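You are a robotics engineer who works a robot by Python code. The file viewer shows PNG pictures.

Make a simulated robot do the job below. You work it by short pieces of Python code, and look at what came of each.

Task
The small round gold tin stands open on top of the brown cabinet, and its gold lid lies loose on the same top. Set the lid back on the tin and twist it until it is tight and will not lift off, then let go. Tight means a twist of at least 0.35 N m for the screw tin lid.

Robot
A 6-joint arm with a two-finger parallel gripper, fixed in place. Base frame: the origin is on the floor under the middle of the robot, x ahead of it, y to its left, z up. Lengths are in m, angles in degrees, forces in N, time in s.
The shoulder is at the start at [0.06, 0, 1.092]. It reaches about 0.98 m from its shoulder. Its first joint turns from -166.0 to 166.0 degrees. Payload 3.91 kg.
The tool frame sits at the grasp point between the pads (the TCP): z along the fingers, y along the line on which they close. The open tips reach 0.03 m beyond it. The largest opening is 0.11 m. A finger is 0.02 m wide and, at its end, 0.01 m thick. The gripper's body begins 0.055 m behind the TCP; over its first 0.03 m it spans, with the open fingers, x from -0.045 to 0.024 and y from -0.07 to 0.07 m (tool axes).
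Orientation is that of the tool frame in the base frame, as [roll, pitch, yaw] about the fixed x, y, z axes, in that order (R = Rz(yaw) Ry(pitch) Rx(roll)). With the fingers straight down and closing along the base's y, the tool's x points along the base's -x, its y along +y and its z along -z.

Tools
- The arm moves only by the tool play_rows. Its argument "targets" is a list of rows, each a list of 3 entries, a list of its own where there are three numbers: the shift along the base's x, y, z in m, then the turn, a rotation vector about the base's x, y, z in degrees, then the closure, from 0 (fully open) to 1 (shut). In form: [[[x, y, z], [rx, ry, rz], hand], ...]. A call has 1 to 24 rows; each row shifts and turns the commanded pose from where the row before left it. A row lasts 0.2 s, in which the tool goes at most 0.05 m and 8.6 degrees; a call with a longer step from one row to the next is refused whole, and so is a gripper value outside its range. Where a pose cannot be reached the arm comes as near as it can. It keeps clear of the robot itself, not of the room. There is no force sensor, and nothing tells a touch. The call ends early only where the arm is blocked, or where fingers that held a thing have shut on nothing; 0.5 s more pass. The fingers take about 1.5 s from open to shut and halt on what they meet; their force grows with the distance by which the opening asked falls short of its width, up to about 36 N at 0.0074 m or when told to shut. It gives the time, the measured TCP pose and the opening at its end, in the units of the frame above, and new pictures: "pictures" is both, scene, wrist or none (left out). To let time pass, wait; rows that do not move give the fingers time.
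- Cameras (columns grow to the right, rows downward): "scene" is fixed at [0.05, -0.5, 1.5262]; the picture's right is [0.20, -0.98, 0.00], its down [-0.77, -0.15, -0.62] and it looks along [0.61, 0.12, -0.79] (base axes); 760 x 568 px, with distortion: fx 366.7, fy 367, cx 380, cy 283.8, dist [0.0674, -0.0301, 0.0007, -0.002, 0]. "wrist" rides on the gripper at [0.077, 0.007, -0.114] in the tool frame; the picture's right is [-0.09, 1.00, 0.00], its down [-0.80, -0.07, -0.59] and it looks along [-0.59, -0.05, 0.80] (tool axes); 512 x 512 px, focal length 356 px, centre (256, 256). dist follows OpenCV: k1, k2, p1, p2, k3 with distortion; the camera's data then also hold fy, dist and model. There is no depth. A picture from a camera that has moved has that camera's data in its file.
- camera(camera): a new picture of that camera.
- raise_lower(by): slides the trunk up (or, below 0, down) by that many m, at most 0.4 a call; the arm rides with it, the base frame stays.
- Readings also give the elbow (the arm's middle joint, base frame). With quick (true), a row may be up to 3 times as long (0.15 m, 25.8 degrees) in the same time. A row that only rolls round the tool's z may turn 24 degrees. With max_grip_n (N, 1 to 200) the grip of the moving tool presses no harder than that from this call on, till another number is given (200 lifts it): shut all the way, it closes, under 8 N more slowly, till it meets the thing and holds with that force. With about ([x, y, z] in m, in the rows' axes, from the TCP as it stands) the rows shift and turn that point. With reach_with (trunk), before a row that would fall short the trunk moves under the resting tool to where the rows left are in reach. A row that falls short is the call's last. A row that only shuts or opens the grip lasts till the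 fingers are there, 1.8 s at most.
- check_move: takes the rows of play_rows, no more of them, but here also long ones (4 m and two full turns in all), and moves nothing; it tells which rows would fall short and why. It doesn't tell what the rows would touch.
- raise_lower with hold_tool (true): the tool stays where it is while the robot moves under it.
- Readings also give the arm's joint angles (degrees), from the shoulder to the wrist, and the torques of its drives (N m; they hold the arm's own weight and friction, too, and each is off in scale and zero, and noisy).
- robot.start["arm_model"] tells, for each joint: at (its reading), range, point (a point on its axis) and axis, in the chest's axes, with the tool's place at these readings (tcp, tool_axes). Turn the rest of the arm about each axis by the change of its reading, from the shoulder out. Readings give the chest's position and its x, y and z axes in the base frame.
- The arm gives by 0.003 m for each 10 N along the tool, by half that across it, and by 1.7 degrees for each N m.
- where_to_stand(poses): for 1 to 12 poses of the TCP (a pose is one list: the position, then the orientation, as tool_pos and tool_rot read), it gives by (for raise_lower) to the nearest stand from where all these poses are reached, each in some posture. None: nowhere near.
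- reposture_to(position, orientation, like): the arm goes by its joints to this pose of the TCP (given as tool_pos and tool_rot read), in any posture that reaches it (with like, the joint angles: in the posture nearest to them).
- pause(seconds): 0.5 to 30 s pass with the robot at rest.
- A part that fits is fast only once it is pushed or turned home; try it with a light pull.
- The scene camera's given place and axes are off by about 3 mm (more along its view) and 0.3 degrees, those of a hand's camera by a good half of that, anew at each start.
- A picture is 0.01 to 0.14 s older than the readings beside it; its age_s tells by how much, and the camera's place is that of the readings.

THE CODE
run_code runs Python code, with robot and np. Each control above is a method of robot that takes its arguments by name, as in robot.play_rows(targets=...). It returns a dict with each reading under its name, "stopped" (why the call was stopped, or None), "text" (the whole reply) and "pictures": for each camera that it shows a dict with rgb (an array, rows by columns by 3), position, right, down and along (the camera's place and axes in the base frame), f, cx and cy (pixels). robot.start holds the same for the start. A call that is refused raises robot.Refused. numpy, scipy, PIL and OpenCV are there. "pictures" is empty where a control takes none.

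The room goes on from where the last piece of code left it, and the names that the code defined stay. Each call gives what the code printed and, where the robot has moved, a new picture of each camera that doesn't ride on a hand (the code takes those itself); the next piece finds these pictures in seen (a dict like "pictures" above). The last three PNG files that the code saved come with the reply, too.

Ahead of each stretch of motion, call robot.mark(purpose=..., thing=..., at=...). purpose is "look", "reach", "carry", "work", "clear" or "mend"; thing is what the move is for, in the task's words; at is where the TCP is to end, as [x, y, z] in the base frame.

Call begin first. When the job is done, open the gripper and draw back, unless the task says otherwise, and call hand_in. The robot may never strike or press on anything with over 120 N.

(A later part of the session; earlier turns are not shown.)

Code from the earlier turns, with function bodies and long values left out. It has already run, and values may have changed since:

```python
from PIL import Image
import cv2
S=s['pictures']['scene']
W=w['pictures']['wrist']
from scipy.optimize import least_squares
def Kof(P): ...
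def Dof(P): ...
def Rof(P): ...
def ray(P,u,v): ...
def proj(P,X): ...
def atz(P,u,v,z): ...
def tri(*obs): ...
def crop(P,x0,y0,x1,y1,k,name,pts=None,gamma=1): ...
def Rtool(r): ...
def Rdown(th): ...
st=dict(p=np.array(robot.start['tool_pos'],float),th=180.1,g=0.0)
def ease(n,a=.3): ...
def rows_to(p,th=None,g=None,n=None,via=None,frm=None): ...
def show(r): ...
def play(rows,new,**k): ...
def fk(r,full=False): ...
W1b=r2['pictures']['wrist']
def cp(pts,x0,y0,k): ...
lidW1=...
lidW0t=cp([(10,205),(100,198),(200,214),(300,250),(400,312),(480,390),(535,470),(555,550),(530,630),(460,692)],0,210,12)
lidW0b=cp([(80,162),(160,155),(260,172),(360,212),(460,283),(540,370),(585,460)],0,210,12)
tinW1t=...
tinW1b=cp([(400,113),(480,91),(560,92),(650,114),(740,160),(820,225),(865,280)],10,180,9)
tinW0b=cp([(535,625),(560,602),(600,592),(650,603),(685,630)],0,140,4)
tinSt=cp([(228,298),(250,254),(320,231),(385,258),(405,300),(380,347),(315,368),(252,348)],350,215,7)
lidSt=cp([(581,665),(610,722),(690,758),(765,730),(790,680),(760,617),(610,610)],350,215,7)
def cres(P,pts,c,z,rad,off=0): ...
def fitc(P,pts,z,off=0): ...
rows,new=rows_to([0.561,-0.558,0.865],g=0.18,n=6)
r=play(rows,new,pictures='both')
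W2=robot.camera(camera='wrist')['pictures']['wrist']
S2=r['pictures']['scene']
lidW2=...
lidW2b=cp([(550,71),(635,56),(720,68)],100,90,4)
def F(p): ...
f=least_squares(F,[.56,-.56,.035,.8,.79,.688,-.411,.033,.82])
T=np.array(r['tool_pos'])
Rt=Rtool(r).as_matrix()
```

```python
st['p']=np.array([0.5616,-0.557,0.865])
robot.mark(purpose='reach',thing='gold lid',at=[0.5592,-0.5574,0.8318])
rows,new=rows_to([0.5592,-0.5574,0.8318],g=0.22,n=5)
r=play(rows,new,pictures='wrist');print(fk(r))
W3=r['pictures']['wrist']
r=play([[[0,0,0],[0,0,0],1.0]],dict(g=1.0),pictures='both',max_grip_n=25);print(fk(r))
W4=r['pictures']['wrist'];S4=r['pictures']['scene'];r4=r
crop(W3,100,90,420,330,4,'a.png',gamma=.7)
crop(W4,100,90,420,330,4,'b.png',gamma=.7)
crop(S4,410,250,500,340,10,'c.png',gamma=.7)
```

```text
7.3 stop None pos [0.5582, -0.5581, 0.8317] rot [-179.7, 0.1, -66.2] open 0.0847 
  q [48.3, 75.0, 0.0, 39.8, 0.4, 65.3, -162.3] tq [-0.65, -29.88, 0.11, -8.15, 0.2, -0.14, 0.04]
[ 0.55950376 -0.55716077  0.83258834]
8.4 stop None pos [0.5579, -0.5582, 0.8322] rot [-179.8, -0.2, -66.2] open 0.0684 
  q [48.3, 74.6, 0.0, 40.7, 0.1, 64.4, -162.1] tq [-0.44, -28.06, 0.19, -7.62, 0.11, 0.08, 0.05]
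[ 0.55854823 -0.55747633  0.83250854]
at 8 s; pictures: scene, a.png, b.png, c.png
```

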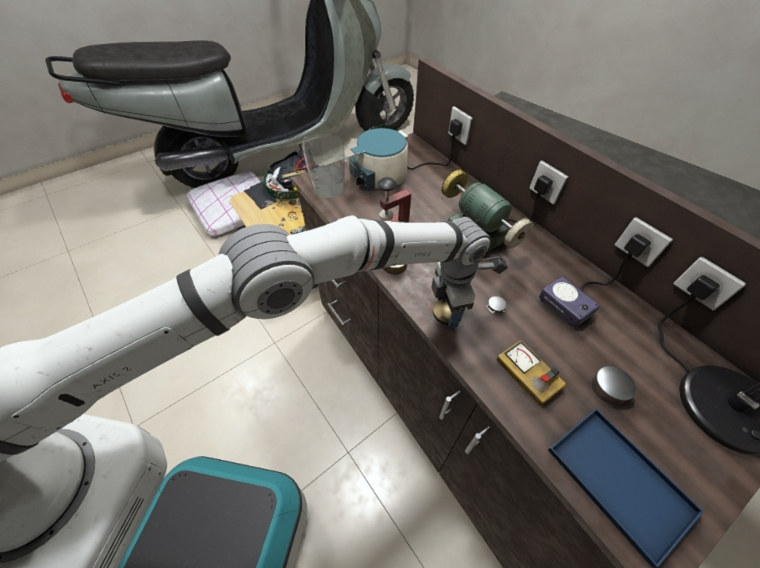

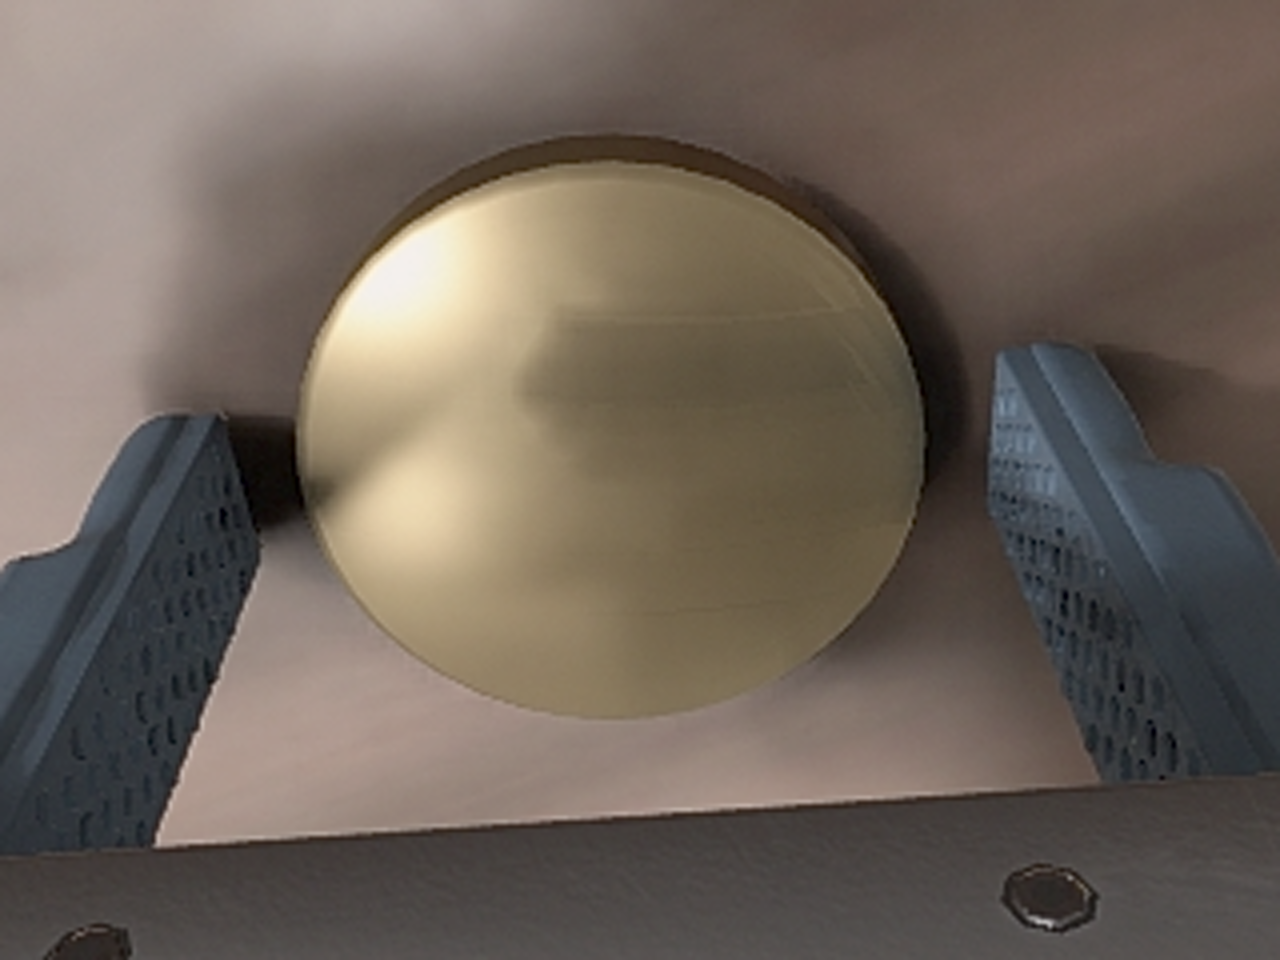

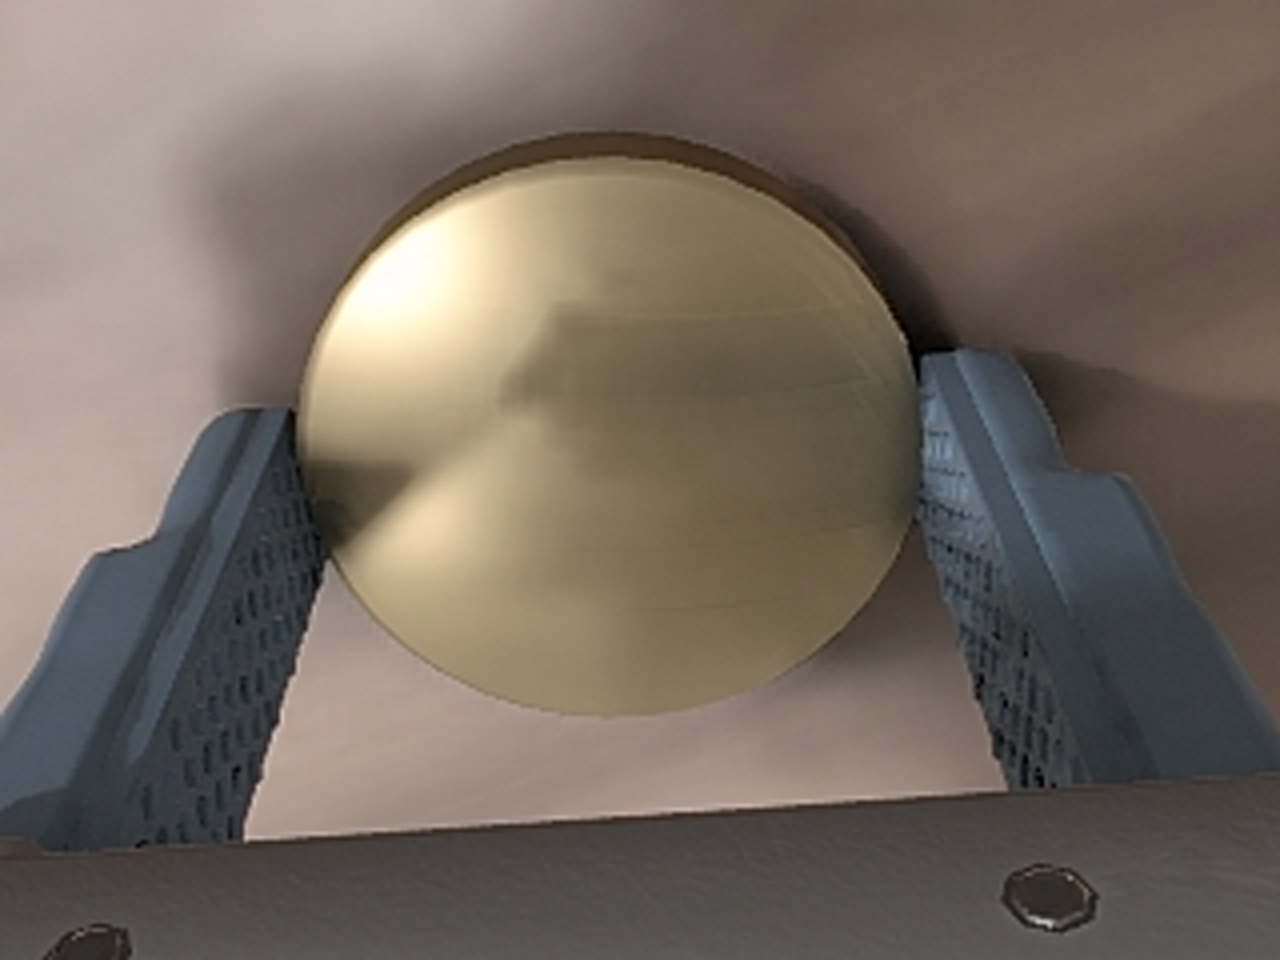

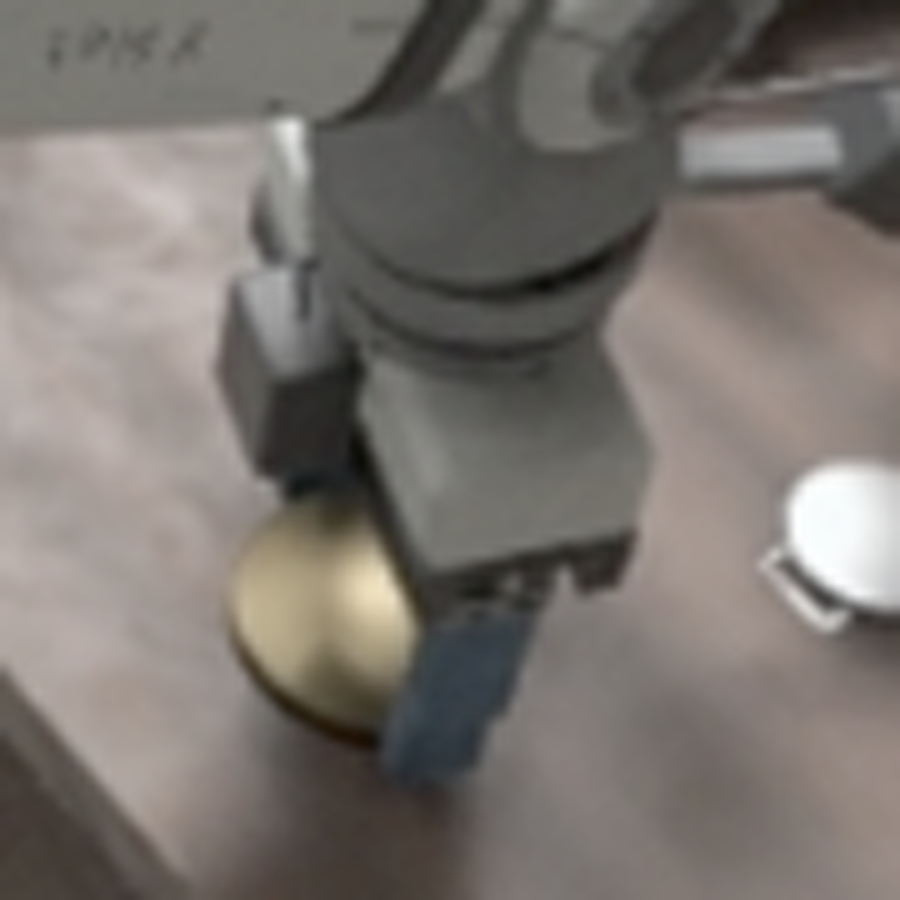

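```python
lidW4=cp([(605,156),(720,175),(830,240),(900,335),(921,440),(895,565),(820,653),(720,703),(610,716),(490,697),(390,638),(325,550),(299,440),(322,338),(392,237),(490,176)],100,90,4)
T=np.array(r4['tool_pos']);Rt=Rtool(r4).as_matrix()
for z in (.808,.81,.812):
    c,e=fitc(W4,lidW4,z,.5);print(z,c,e,(Rt.T@(np.r_[c[:2],z]-T)).round(4))
robot.mark(purpose='carry',thing='gold lid',at=[0.682,-0.4114,0.855])
rows,new=rows_to([0.655,-0.435,0.925],th=312,n=11,via=[[0.5592,-0.5574,0.92],[0.60,-0.50,0.94]])
r=play(rows,new,pictures='both');print(fk(r));r5=r
W5=robot.camera(camera='wrist')['pictures']['wrist'];S5=r['pictures']['scene']
crop(W5,100,50,420,290,4,'b.png',gamma=.7)
```

```text
0.808 [ 0.5591 -0.5574  0.0344] 0.00026 [-0.0003 -0.0013  0.0242]
0.81 [ 0.5594 -0.5585  0.0339] 0.00026 [ 0.0008 -0.0012  0.0222]
0.812 [ 0.5597 -0.5595  0.0334] 0.00025 [ 0.0018 -0.0011  0.0202]
11.1 stop None pos [0.6535, -0.4362, 0.9243] rot [179.9, 0.2, -48.1] open 0.0683 
  q [36.3, 64.7, 0.0, 46.4, 0.0, 69.0, -168.4] tq [-0.28, -28.07, 0.32, -9.03, 0.32, -0.11, 0.01]
[ 0.65455324 -0.43576454  0.9252385 ]
at 11 s; pictures: scene, b.png
```

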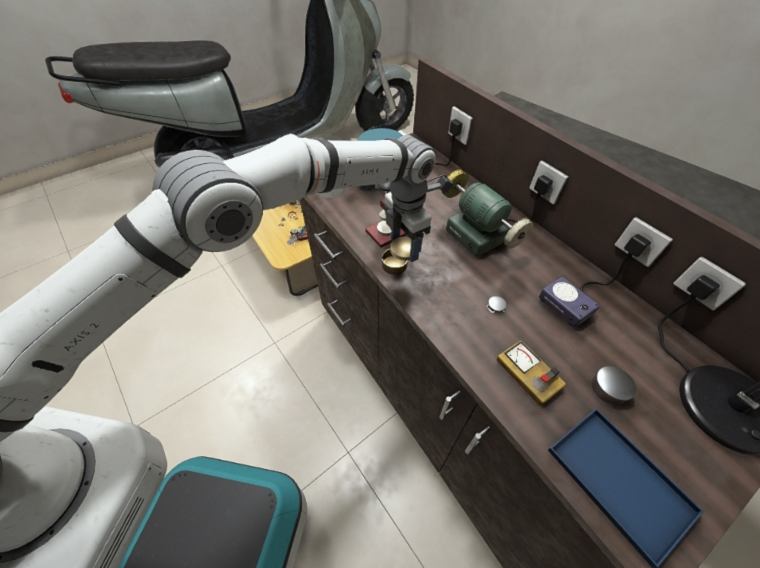

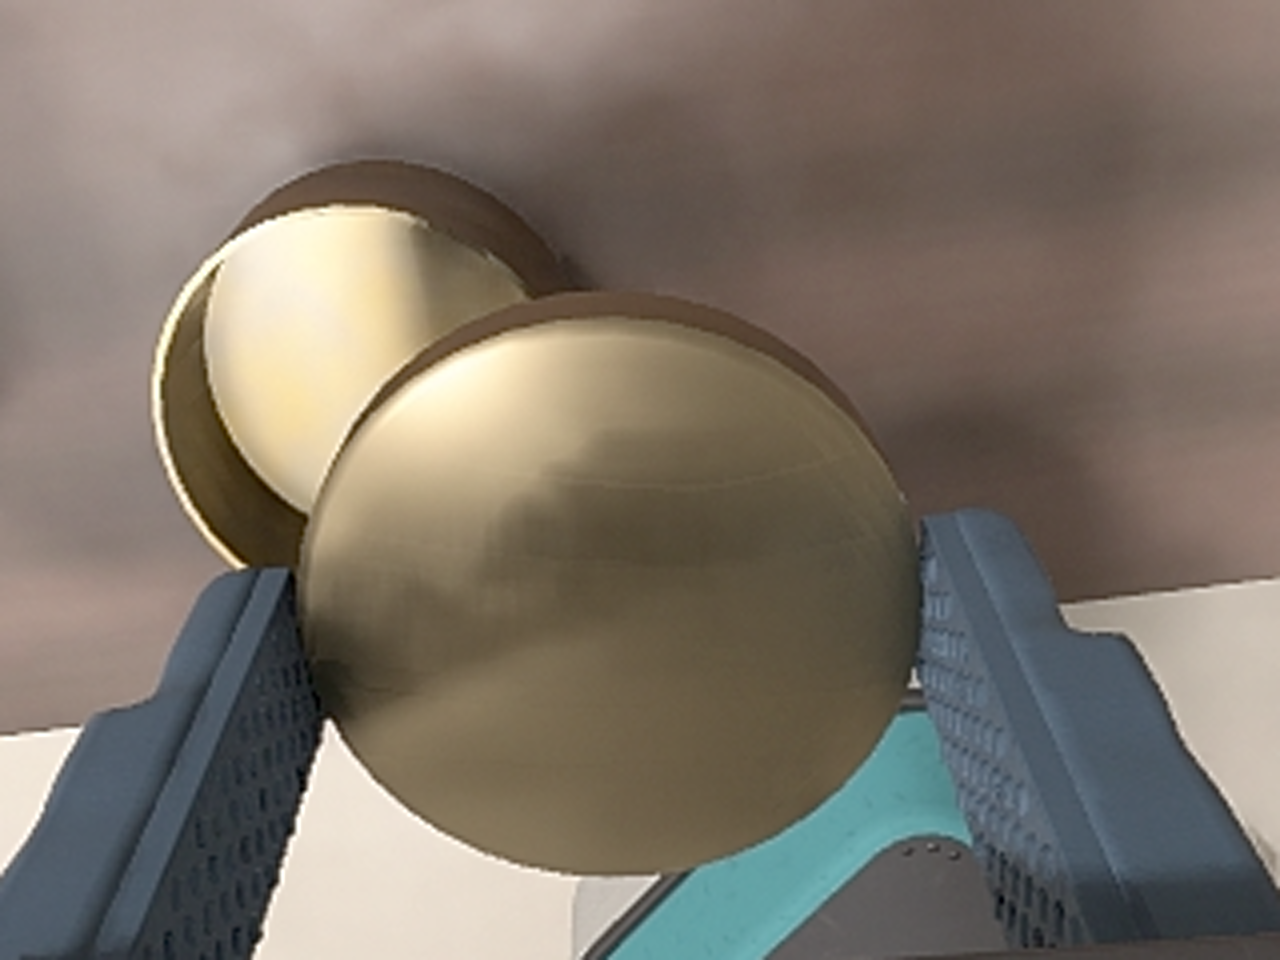

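```python
def edgepts(P,c,z,rad,angs,w=3.0,mode='grad',chan=None):
    # subpixel edge points near the projected circle
    im=P['rgb'].astype(np.float32)
    g=im.mean(2) if chan is None else im@np.array(chan,np.float32)
    out=[]
    from scipy.ndimage import map_coordinates
    for a in np.radians(angs):
        q=proj(P,[[c[0]+rad*np.cos(a+d),c[1]+rad*np.sin(a+d),z] for d in (-.01,0,.01)])-.5
        t=q[2]-q[0];t/=np.linalg.norm(t);n=np.array([t[1],-t[0]])
        s=np.arange(-w,w+.01,.1)
        pr=np.mean([map_coordinates(g,[(q[1]+k*t)[1]+s*n[1],(q[1]+k*t)[0]+s*n[0]],order=3) for k in (-1,0,1)],0)
        i=np.argmax(np.abs(np.gradient(pr))) if mode=='grad' else np.argmax(pr)
        if 0<i<len(s)-1: out.append(tuple(q[1]+s[i]*n))
    return out
tinW5t=cp([(238,565),(195,510),(165,445),(157,390),(175,320),(215,262),(270,224),(340,210),(410,218),(480,252),(520,290)],100,50,4)
tinW5b=cp([(260,203),(310,171),(380,159),(450,175),(510,215),(545,255)],100,50,4)
for z in (.826,.828,.83,.832): print(z,fitc(W5,tinW5t,z,.5),fitc(W1b,tinW1t,z,.5),fitc(S,tinSt,z,.5))
c,e=fitc(W5,tinW5t,.83,.5)
rp=edgepts(W5,c,.83,c[2],np.arange(20,95,5),mode='ridge')
bp=edgepts(W5,c,.8005,.033,np.arange(-90,-10,5))
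def F(p):
    return np.r_[cres(W5,tinW5t+rp,p[:2],p[3],p[2]-.0006,.5),cres(W5,bp,p[:2],.801,p[2],.5)]
f=least_squares(F,[.682,-.411,.033,.83]);print(f.x.round(4),f.fun.std())
crop(W5,125,75,265,215,8,'a.png',pts=rp+bp+tinW5t,gamma=.8)
```

```text
0.826 (array([ 0.6824, -0.4085,  0.0324]), np.float64(0.00024)) (array([ 0.6838, -0.4077,  0.0329]), np.float64(8e-05)) (array([ 0.6814, -0.4134,  0.0332]), np.float64(0.00062))
0.828 (array([ 0.6826, -0.4093,  0.0321]), np.float64(0.00024)) (array([ 0.683 , -0.4094,  0.0326]), np.float64(8e-05)) (array([ 0.6796, -0.4137,  0.0331]), np.float64(0.00062))
0.83 (array([ 0.6828, -0.4102,  0.0318]), np.float64(0.00024)) (array([ 0.6822, -0.4111,  0.0323]), np.float64(8e-05)) (array([ 0.6778, -0.4139,  0.033 ]), np.float64(0.00062))
0.832 (array([ 0.6829, -0.411 ,  0.0315]), np.float64(0.00024)) (array([ 0.6814, -0.4127,  0.0321]), np.float64(8e-05)) (array([ 0.676 , -0.4142,  0.0329]), np.float64(0.00061))
[ 0.6826 -0.4099  0.0326  0.8299] 0.00016950615537184713
at 11 s; pictures: a.png
```

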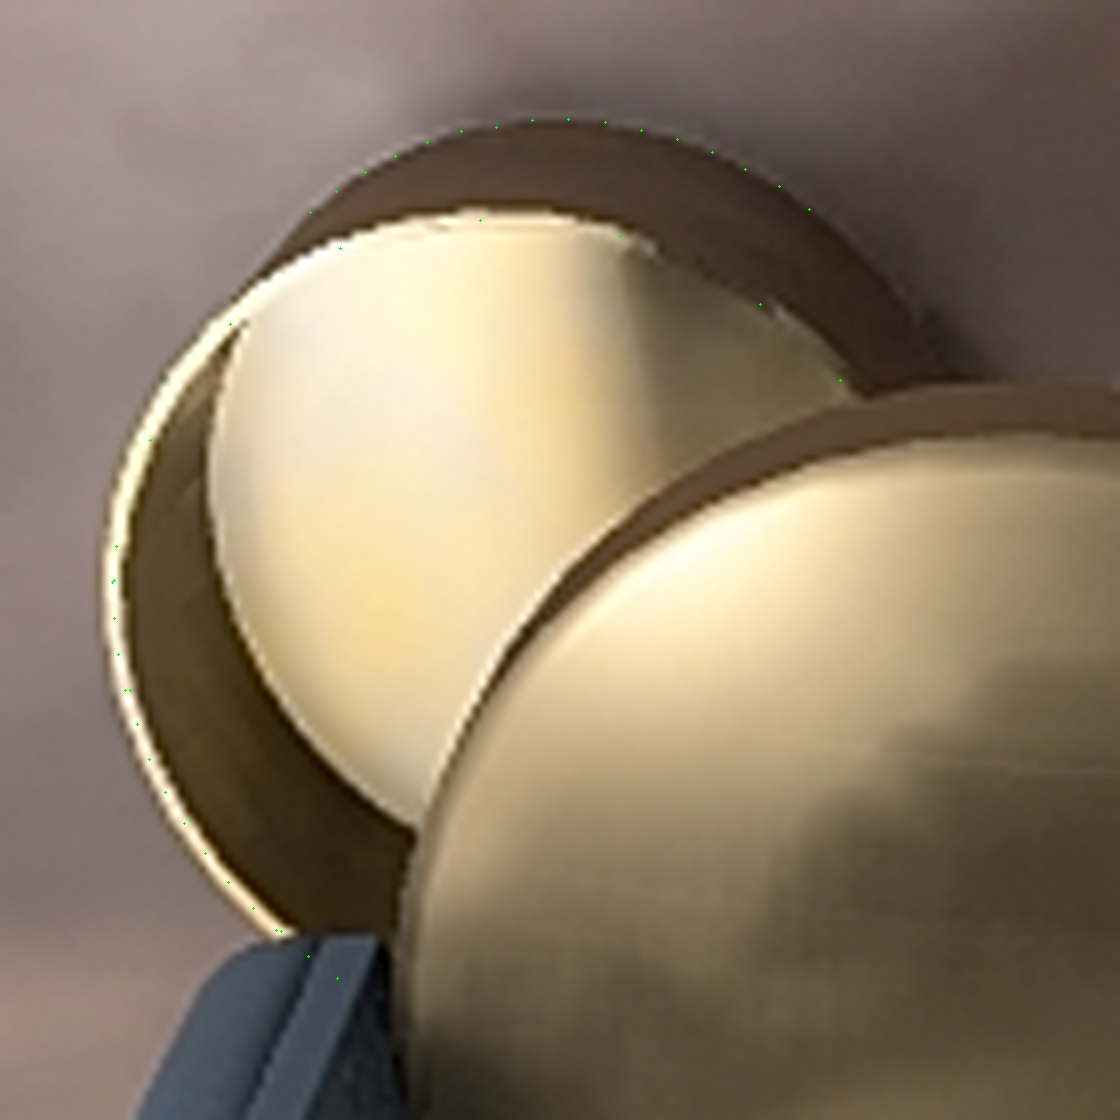

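```python
tgt=st['p']+[0.0277,0.0255,0];tgt[2]=0.868
rows,new=rows_to(tgt,n=6,via=[[tgt[0],tgt[1],0.905]])
r=play(rows,new,pictures='both',max_grip_n=200);print(fk(r));r6=r
W6=robot.camera(camera='wrist')['pictures']['wrist'];S6=r['pictures']['scene']
crop(W6,160,70,350,280,6,'b.png',gamma=.7)
crop(S6,360,215,440,295,12,'a.png',gamma=.7)
```

```text
12.7 stop None pos [0.6803, -0.4073, 0.8678] rot [179.9, 0.1, -48.1] open 0.0681 
  q [33.3, 70.6, 0.0, 43.4, 0.0, 66.2, -165.3] tq [-0.38, -29.64, 0.25, -8.35, 0.19, -0.12, 0.03]
[ 0.68186562 -0.40754975  0.86758244]
at 13 s; pictures: scene, b.png, a.png
```

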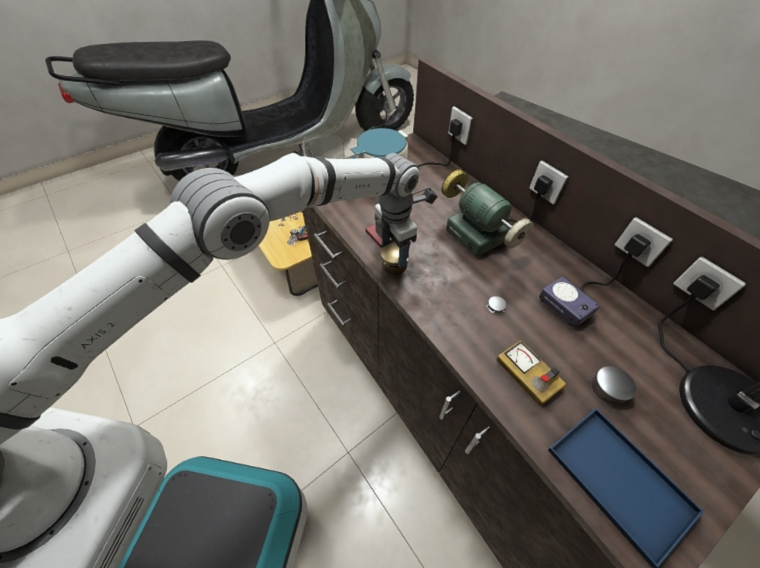

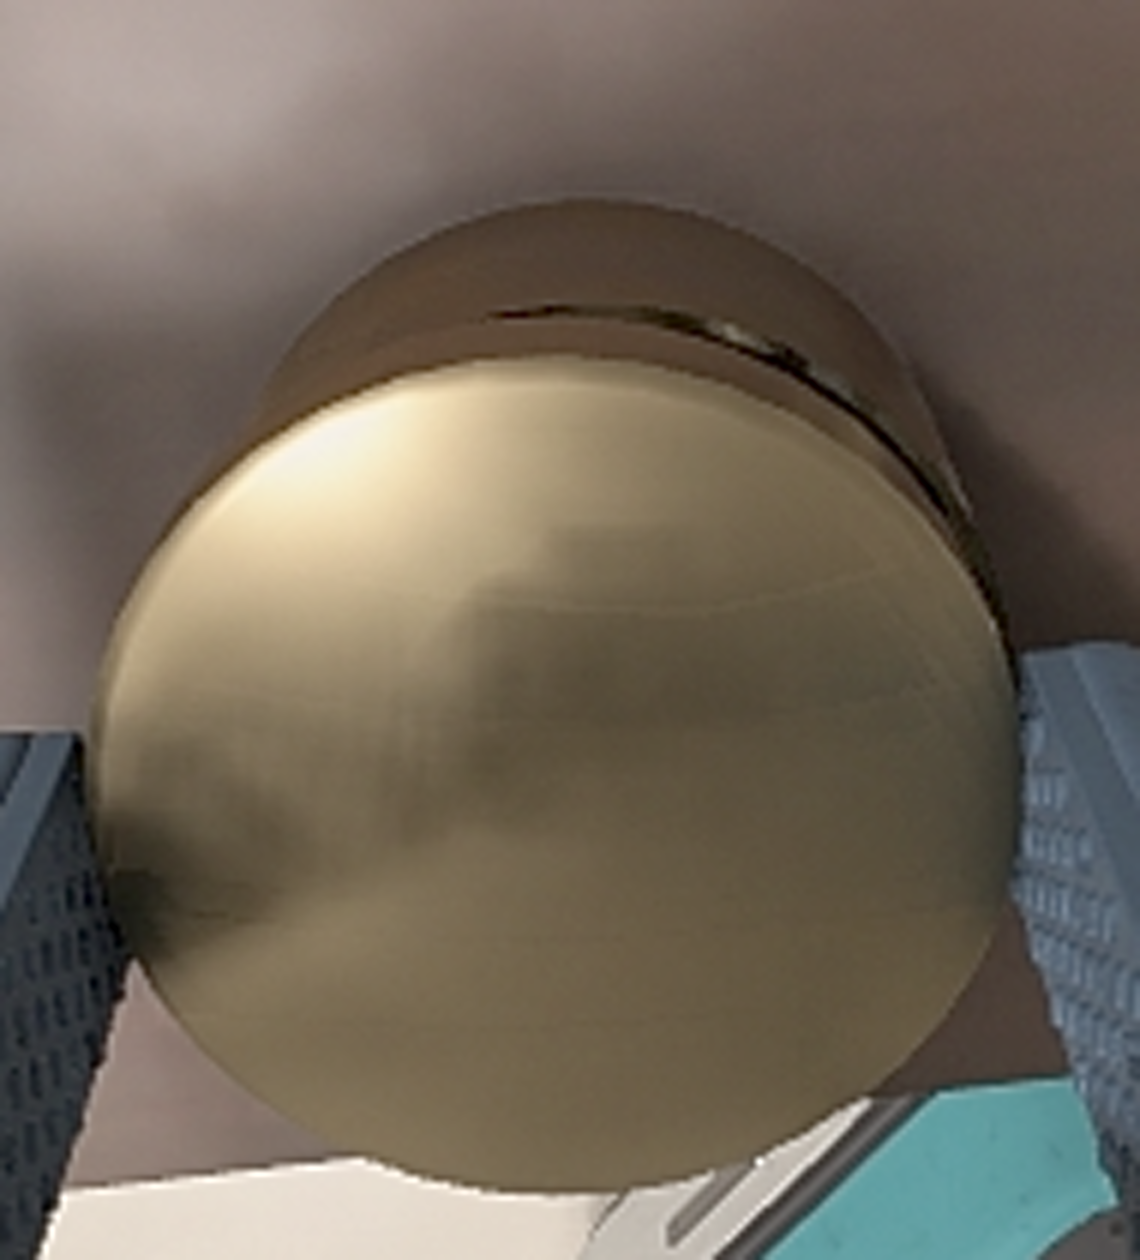

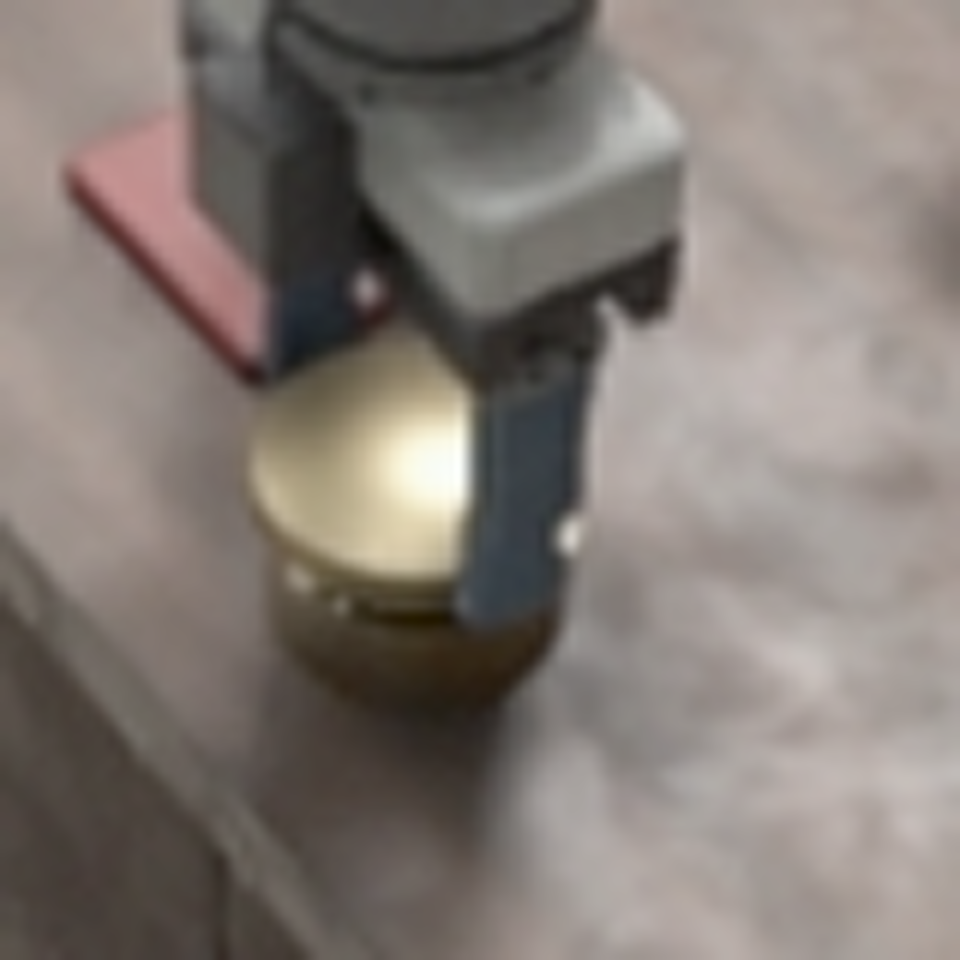

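```python
def fitfix(P,pts,z,rad,c0):
    f=least_squares(lambda p:np.array(cres(P,pts,p,z,rad,.5)),c0,loss='soft_l1',f_scale=.0003);return f.x,np.median(np.abs(f.fun))
def measure(P,r,tin0=(.6826,-.4099),name='a.png'):
    T=np.array(r['tool_pos']);Rt=Rtool(r).as_matrix();th=r['tool_rot'][2]
    c=np.array(tin0)
    for w in (4,2):
        bp=edgepts(P,c,.801,.0326,th+np.arange(-52,53,4),w=w,chan=[0,.2,.8]); c,e=fitfix(P,bp,.801,.0326,c)
    L=T+Rt@[.0003,-.0012,.023]
    for w in (2.5,1.5):
        lp=edgepts(P,L,L[2],.0341,th+np.r_[np.arange(-40,41,8),np.arange(120,241,8)],w=w,chan=[.3,.7,-.6])
        f=least_squares(lambda p:np.array(cres(P,lp,p[:2],p[2],.0341,.5)),L,loss='soft_l1',f_scale=.0003);L=f.x
    print('tin',c.round(4),round(e,5),'lid',L.round(4),round(np.median(abs(f.fun)),5),'lid in tool',(Rt.T@(L-T)).round(4),'tin-lid',(c-L[:2]).round(4))
    crop(P,160,70,350,290,5,name,pts=bp+lp,gamma=.7)
    return c,L
c,L=measure(W6,r6)
```

```text
tin [ 0.6807 -0.41  ] 4e-05 lid [ 0.6816 -0.4062  0.8426] 0.0002 lid in tool [ 0.0001 -0.0018  0.0252] tin-lid [-0.0009 -0.0038]
at 13 s; pictures: a.png
```

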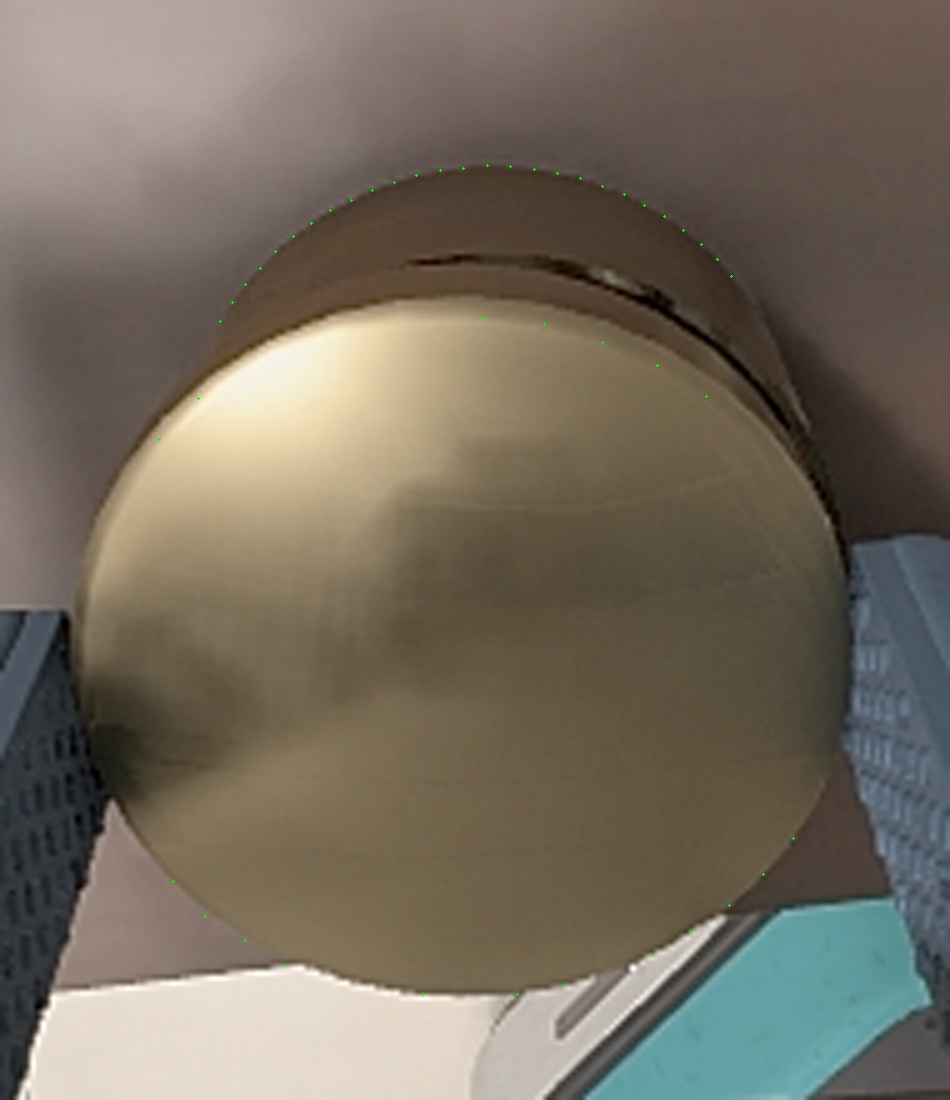

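```python
def measure(P,r,tin0=(.6815,-.41),name='a.png'):
    T=np.array(r['tool_pos']);Rt=Rtool(r).as_matrix();th=r['tool_rot'][2]
    c=np.array(tin0)
    for w in (5,2):
        bp=edgepts(P,c,.801,.0326,th+np.arange(-48,49,4),w=w,chan=[0,.2,.8]); c,e=fitfix(P,bp,.801,.0326,c)
    L=T+Rt@[.0003,-.0012,.023]
    for w in (3,1.5):
        lp=edgepts(P,L,L[2],.0341,th+np.r_[np.arange(-40,41,8),np.arange(120,241,8)],w=w)
        f=least_squares(lambda p:np.array(cres(P,lp,p[:2],p[2],.0341,.5)),L,loss='soft_l1',f_scale=.0002);L=f.x
    print('tin',c.round(4),round(e,5),'lid',L.round(4),round(np.median(abs(f.fun)),5),'lid in tool',(Rt.T@(L-T)).round(4),'tin-lid',(c-L[:2]).round(4))
    crop(P,160,70,350,290,5,name,pts=bp+lp,gamma=.7)
    return c,L
tgt=st['p']+[-0.0012,-0.003,-0.005]
rows,new=rows_to(tgt,n=3,via=[[tgt[0],tgt[1],0.866]])
r=play(rows,new,pictures='both');print(fk(r));r7=r
W7=robot.camera(camera='wrist')['pictures']['wrist'];S7=r['pictures']['scene']
c,L=measure(W7,r7)
crop(S7,360,215,440,295,12,'b.png',gamma=.7)
```

```text
13.6 stop None pos [0.6792, -0.4111, 0.8631] rot [179.9, 0.2, -48.1] open 0.0681 
  q [33.6, 71.1, 0.0, 43.1, 0.0, 66.0, -165.6] tq [-0.13, -29.65, 0.19, -8.32, 0.23, -0.17, -0.01]
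[ 0.68009963 -0.41105249  0.86305269]
tin [ 0.6797 -0.4095] 3e-05 lid [ 0.6801 -0.4105  0.841 ] 5e-05 lid in tool [ 0.0002 -0.0011  0.0221] tin-lid [-0.0004  0.001 ]
at 14 s; pictures: scene, a.png, b.png
```

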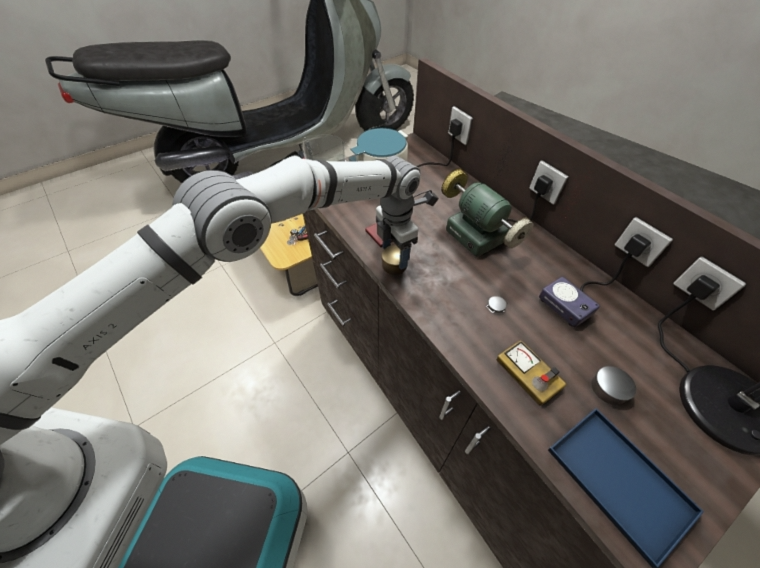

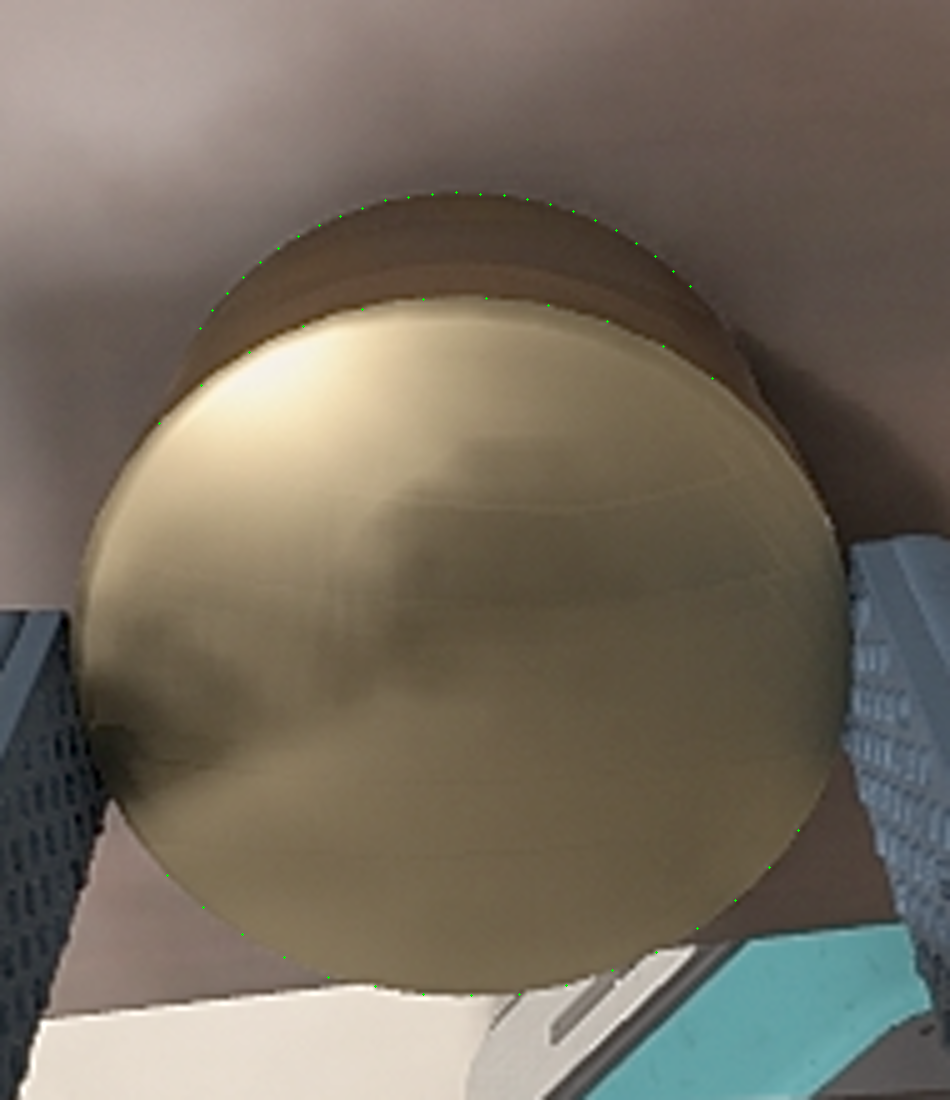

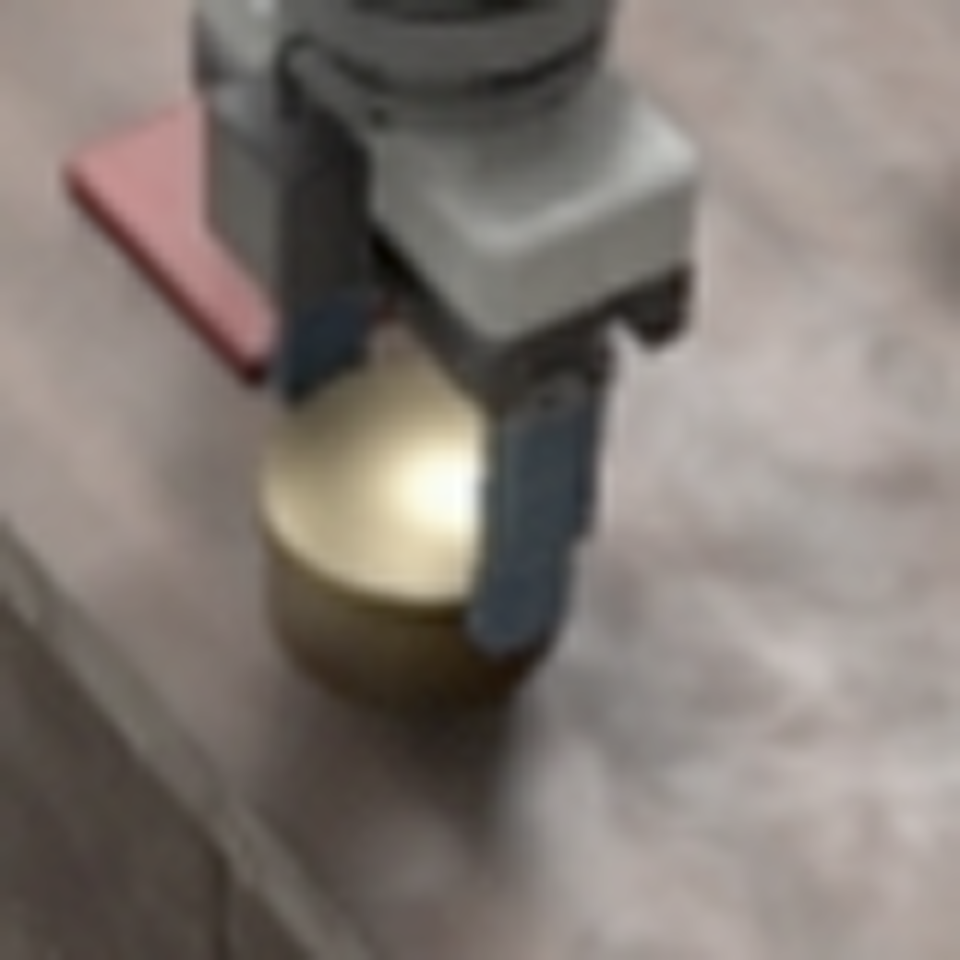

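```python
tgt=st['p']+[-0.0004,0.0007,-0.010]
rows,new=rows_to(tgt,n=5,via=[[tgt[0],tgt[1],0.862]])
r=play(rows,new,pictures='both');print(fk(r),st);r8=r
W8=robot.camera(camera='wrist')['pictures']['wrist'];S8=r['pictures']['scene']
c,L=measure(W8,r8,tin0=c)
crop(S8,360,215,440,295,12,'b.png',gamma=.7)
```

```text
14.8 stop None pos [0.6797, -0.4103, 0.8556] rot [180.0, -0.1, -48.0] open 0.0681 
  q [33.5, 71.8, 0.0, 42.8, -0.1, 65.4, -165.5] tq [-0.29, -25.0, 0.23, -6.73, 0.39, -0.25, -0.04]
[ 0.68026207 -0.41036845  0.85567717] {'p': array([ 0.6811, -0.4118,  0.853 ]), 'th': 312, 'g': 1.0}
tin [ 0.6802 -0.4118] 0.00013 lid [ 0.6815 -0.4104  0.8331] 0.00018 lid in tool [ 0.0012 -0.0013  0.0225] tin-lid [-0.0012 -0.0015]
at 15 s; pictures: scene, a.png, b.png
```

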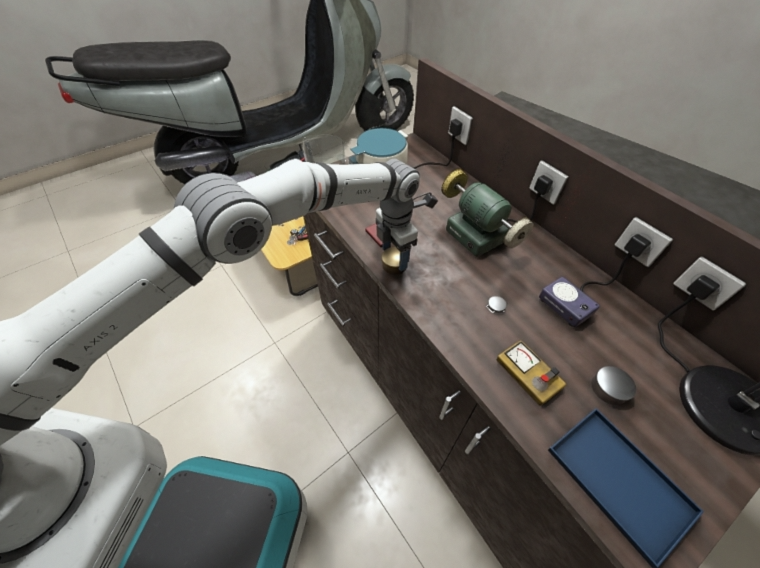

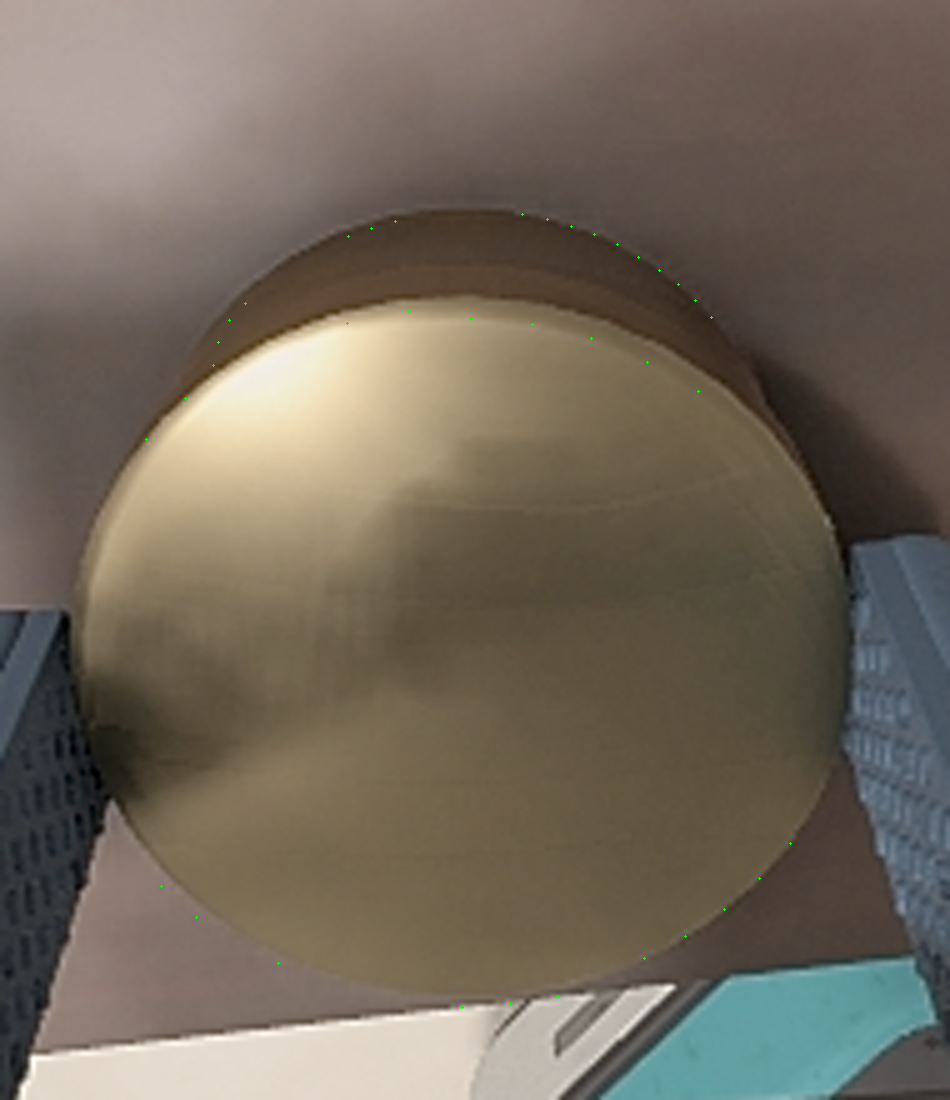

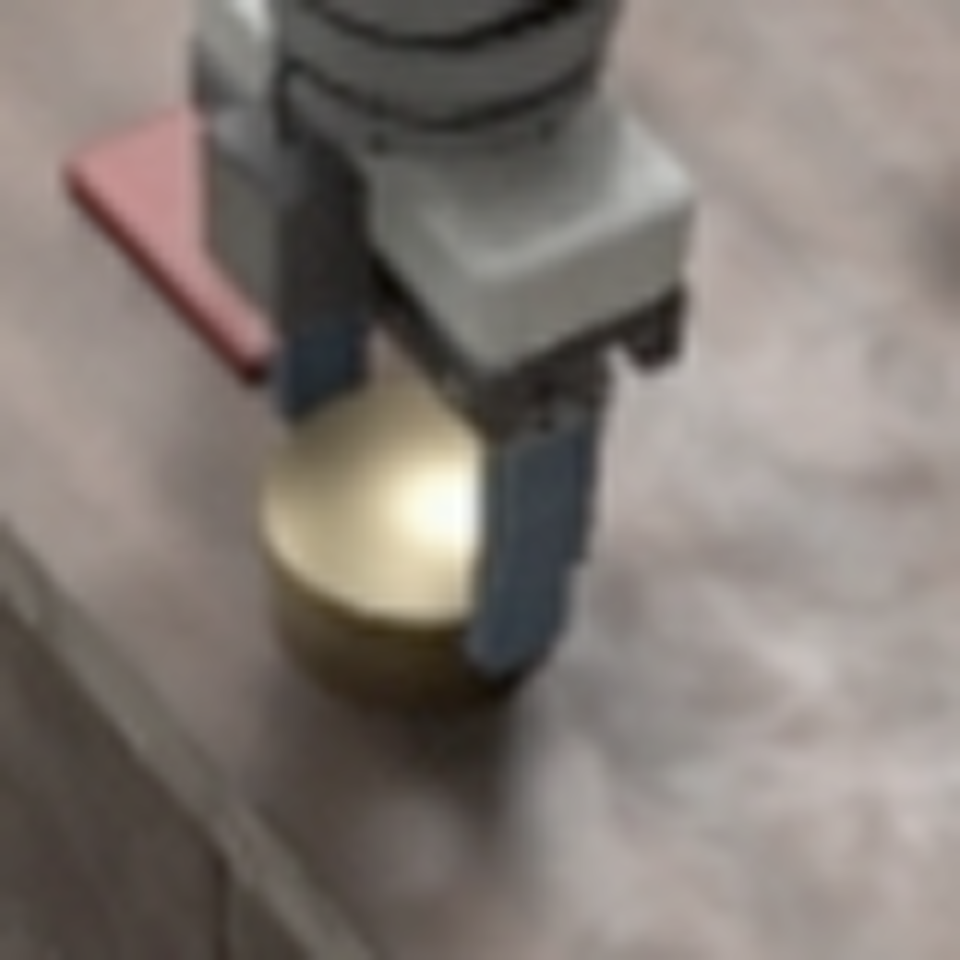

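```python
def avg(cam,n=8):
    Ps=[robot.camera(camera=cam)['pictures'][cam] for i in range(n)]
    P=dict(Ps[-1]);P['f32']=np.mean([p['rgb'] for p in Ps],0).astype(np.float32);P['rgb']=P['f32'].round().astype(np.uint8);return P
def wall(P,name):
    g=P['f32'][100:170,180:325].mean(2);g=cv2.resize(g,None,fx=8,fy=8,interpolation=cv2.INTER_CUBIC)
    m=np.median(g[130:170,500:650]);Image.fromarray(np.clip((g-m)*9+128,0,255).astype(np.uint8)).save(name)
A8=avg('wrist');wall(A8,'c.png')
robot.mark(purpose='work',thing='gold lid',at=[0.680,-0.4105,0.855])
tgt=st['p'].copy();tgt[2]=0.847
rows,new=rows_to(tgt,th=st['th']-90,n=8,via=[tgt,tgt])
r=play(rows,new,pictures='scene');print(fk(r),st);r9=r
A9=avg('wrist');wall(A9,'b.png')
crop(A9,130,70,380,290,4,'a.png',gamma=.7)
```

```text
16.8 stop None pos [0.6807, -0.4108, 0.8554] rot [-179.8, -0.1, -137.9] open 0.0681 
  q [33.5, 72.2, 0.0, 42.2, -0.1, 65.5, -75.5] tq [-0.2, -18.55, 0.24, -2.98, 0.29, 0.29, 0.07]
[ 0.68136543 -0.41090451  0.85443111] {'p': array([ 0.6811, -0.4118,  0.847 ]), 'th': 222, 'g': 1.0}
at 17 s; pictures: scene, c.png, b.png, a.png
```

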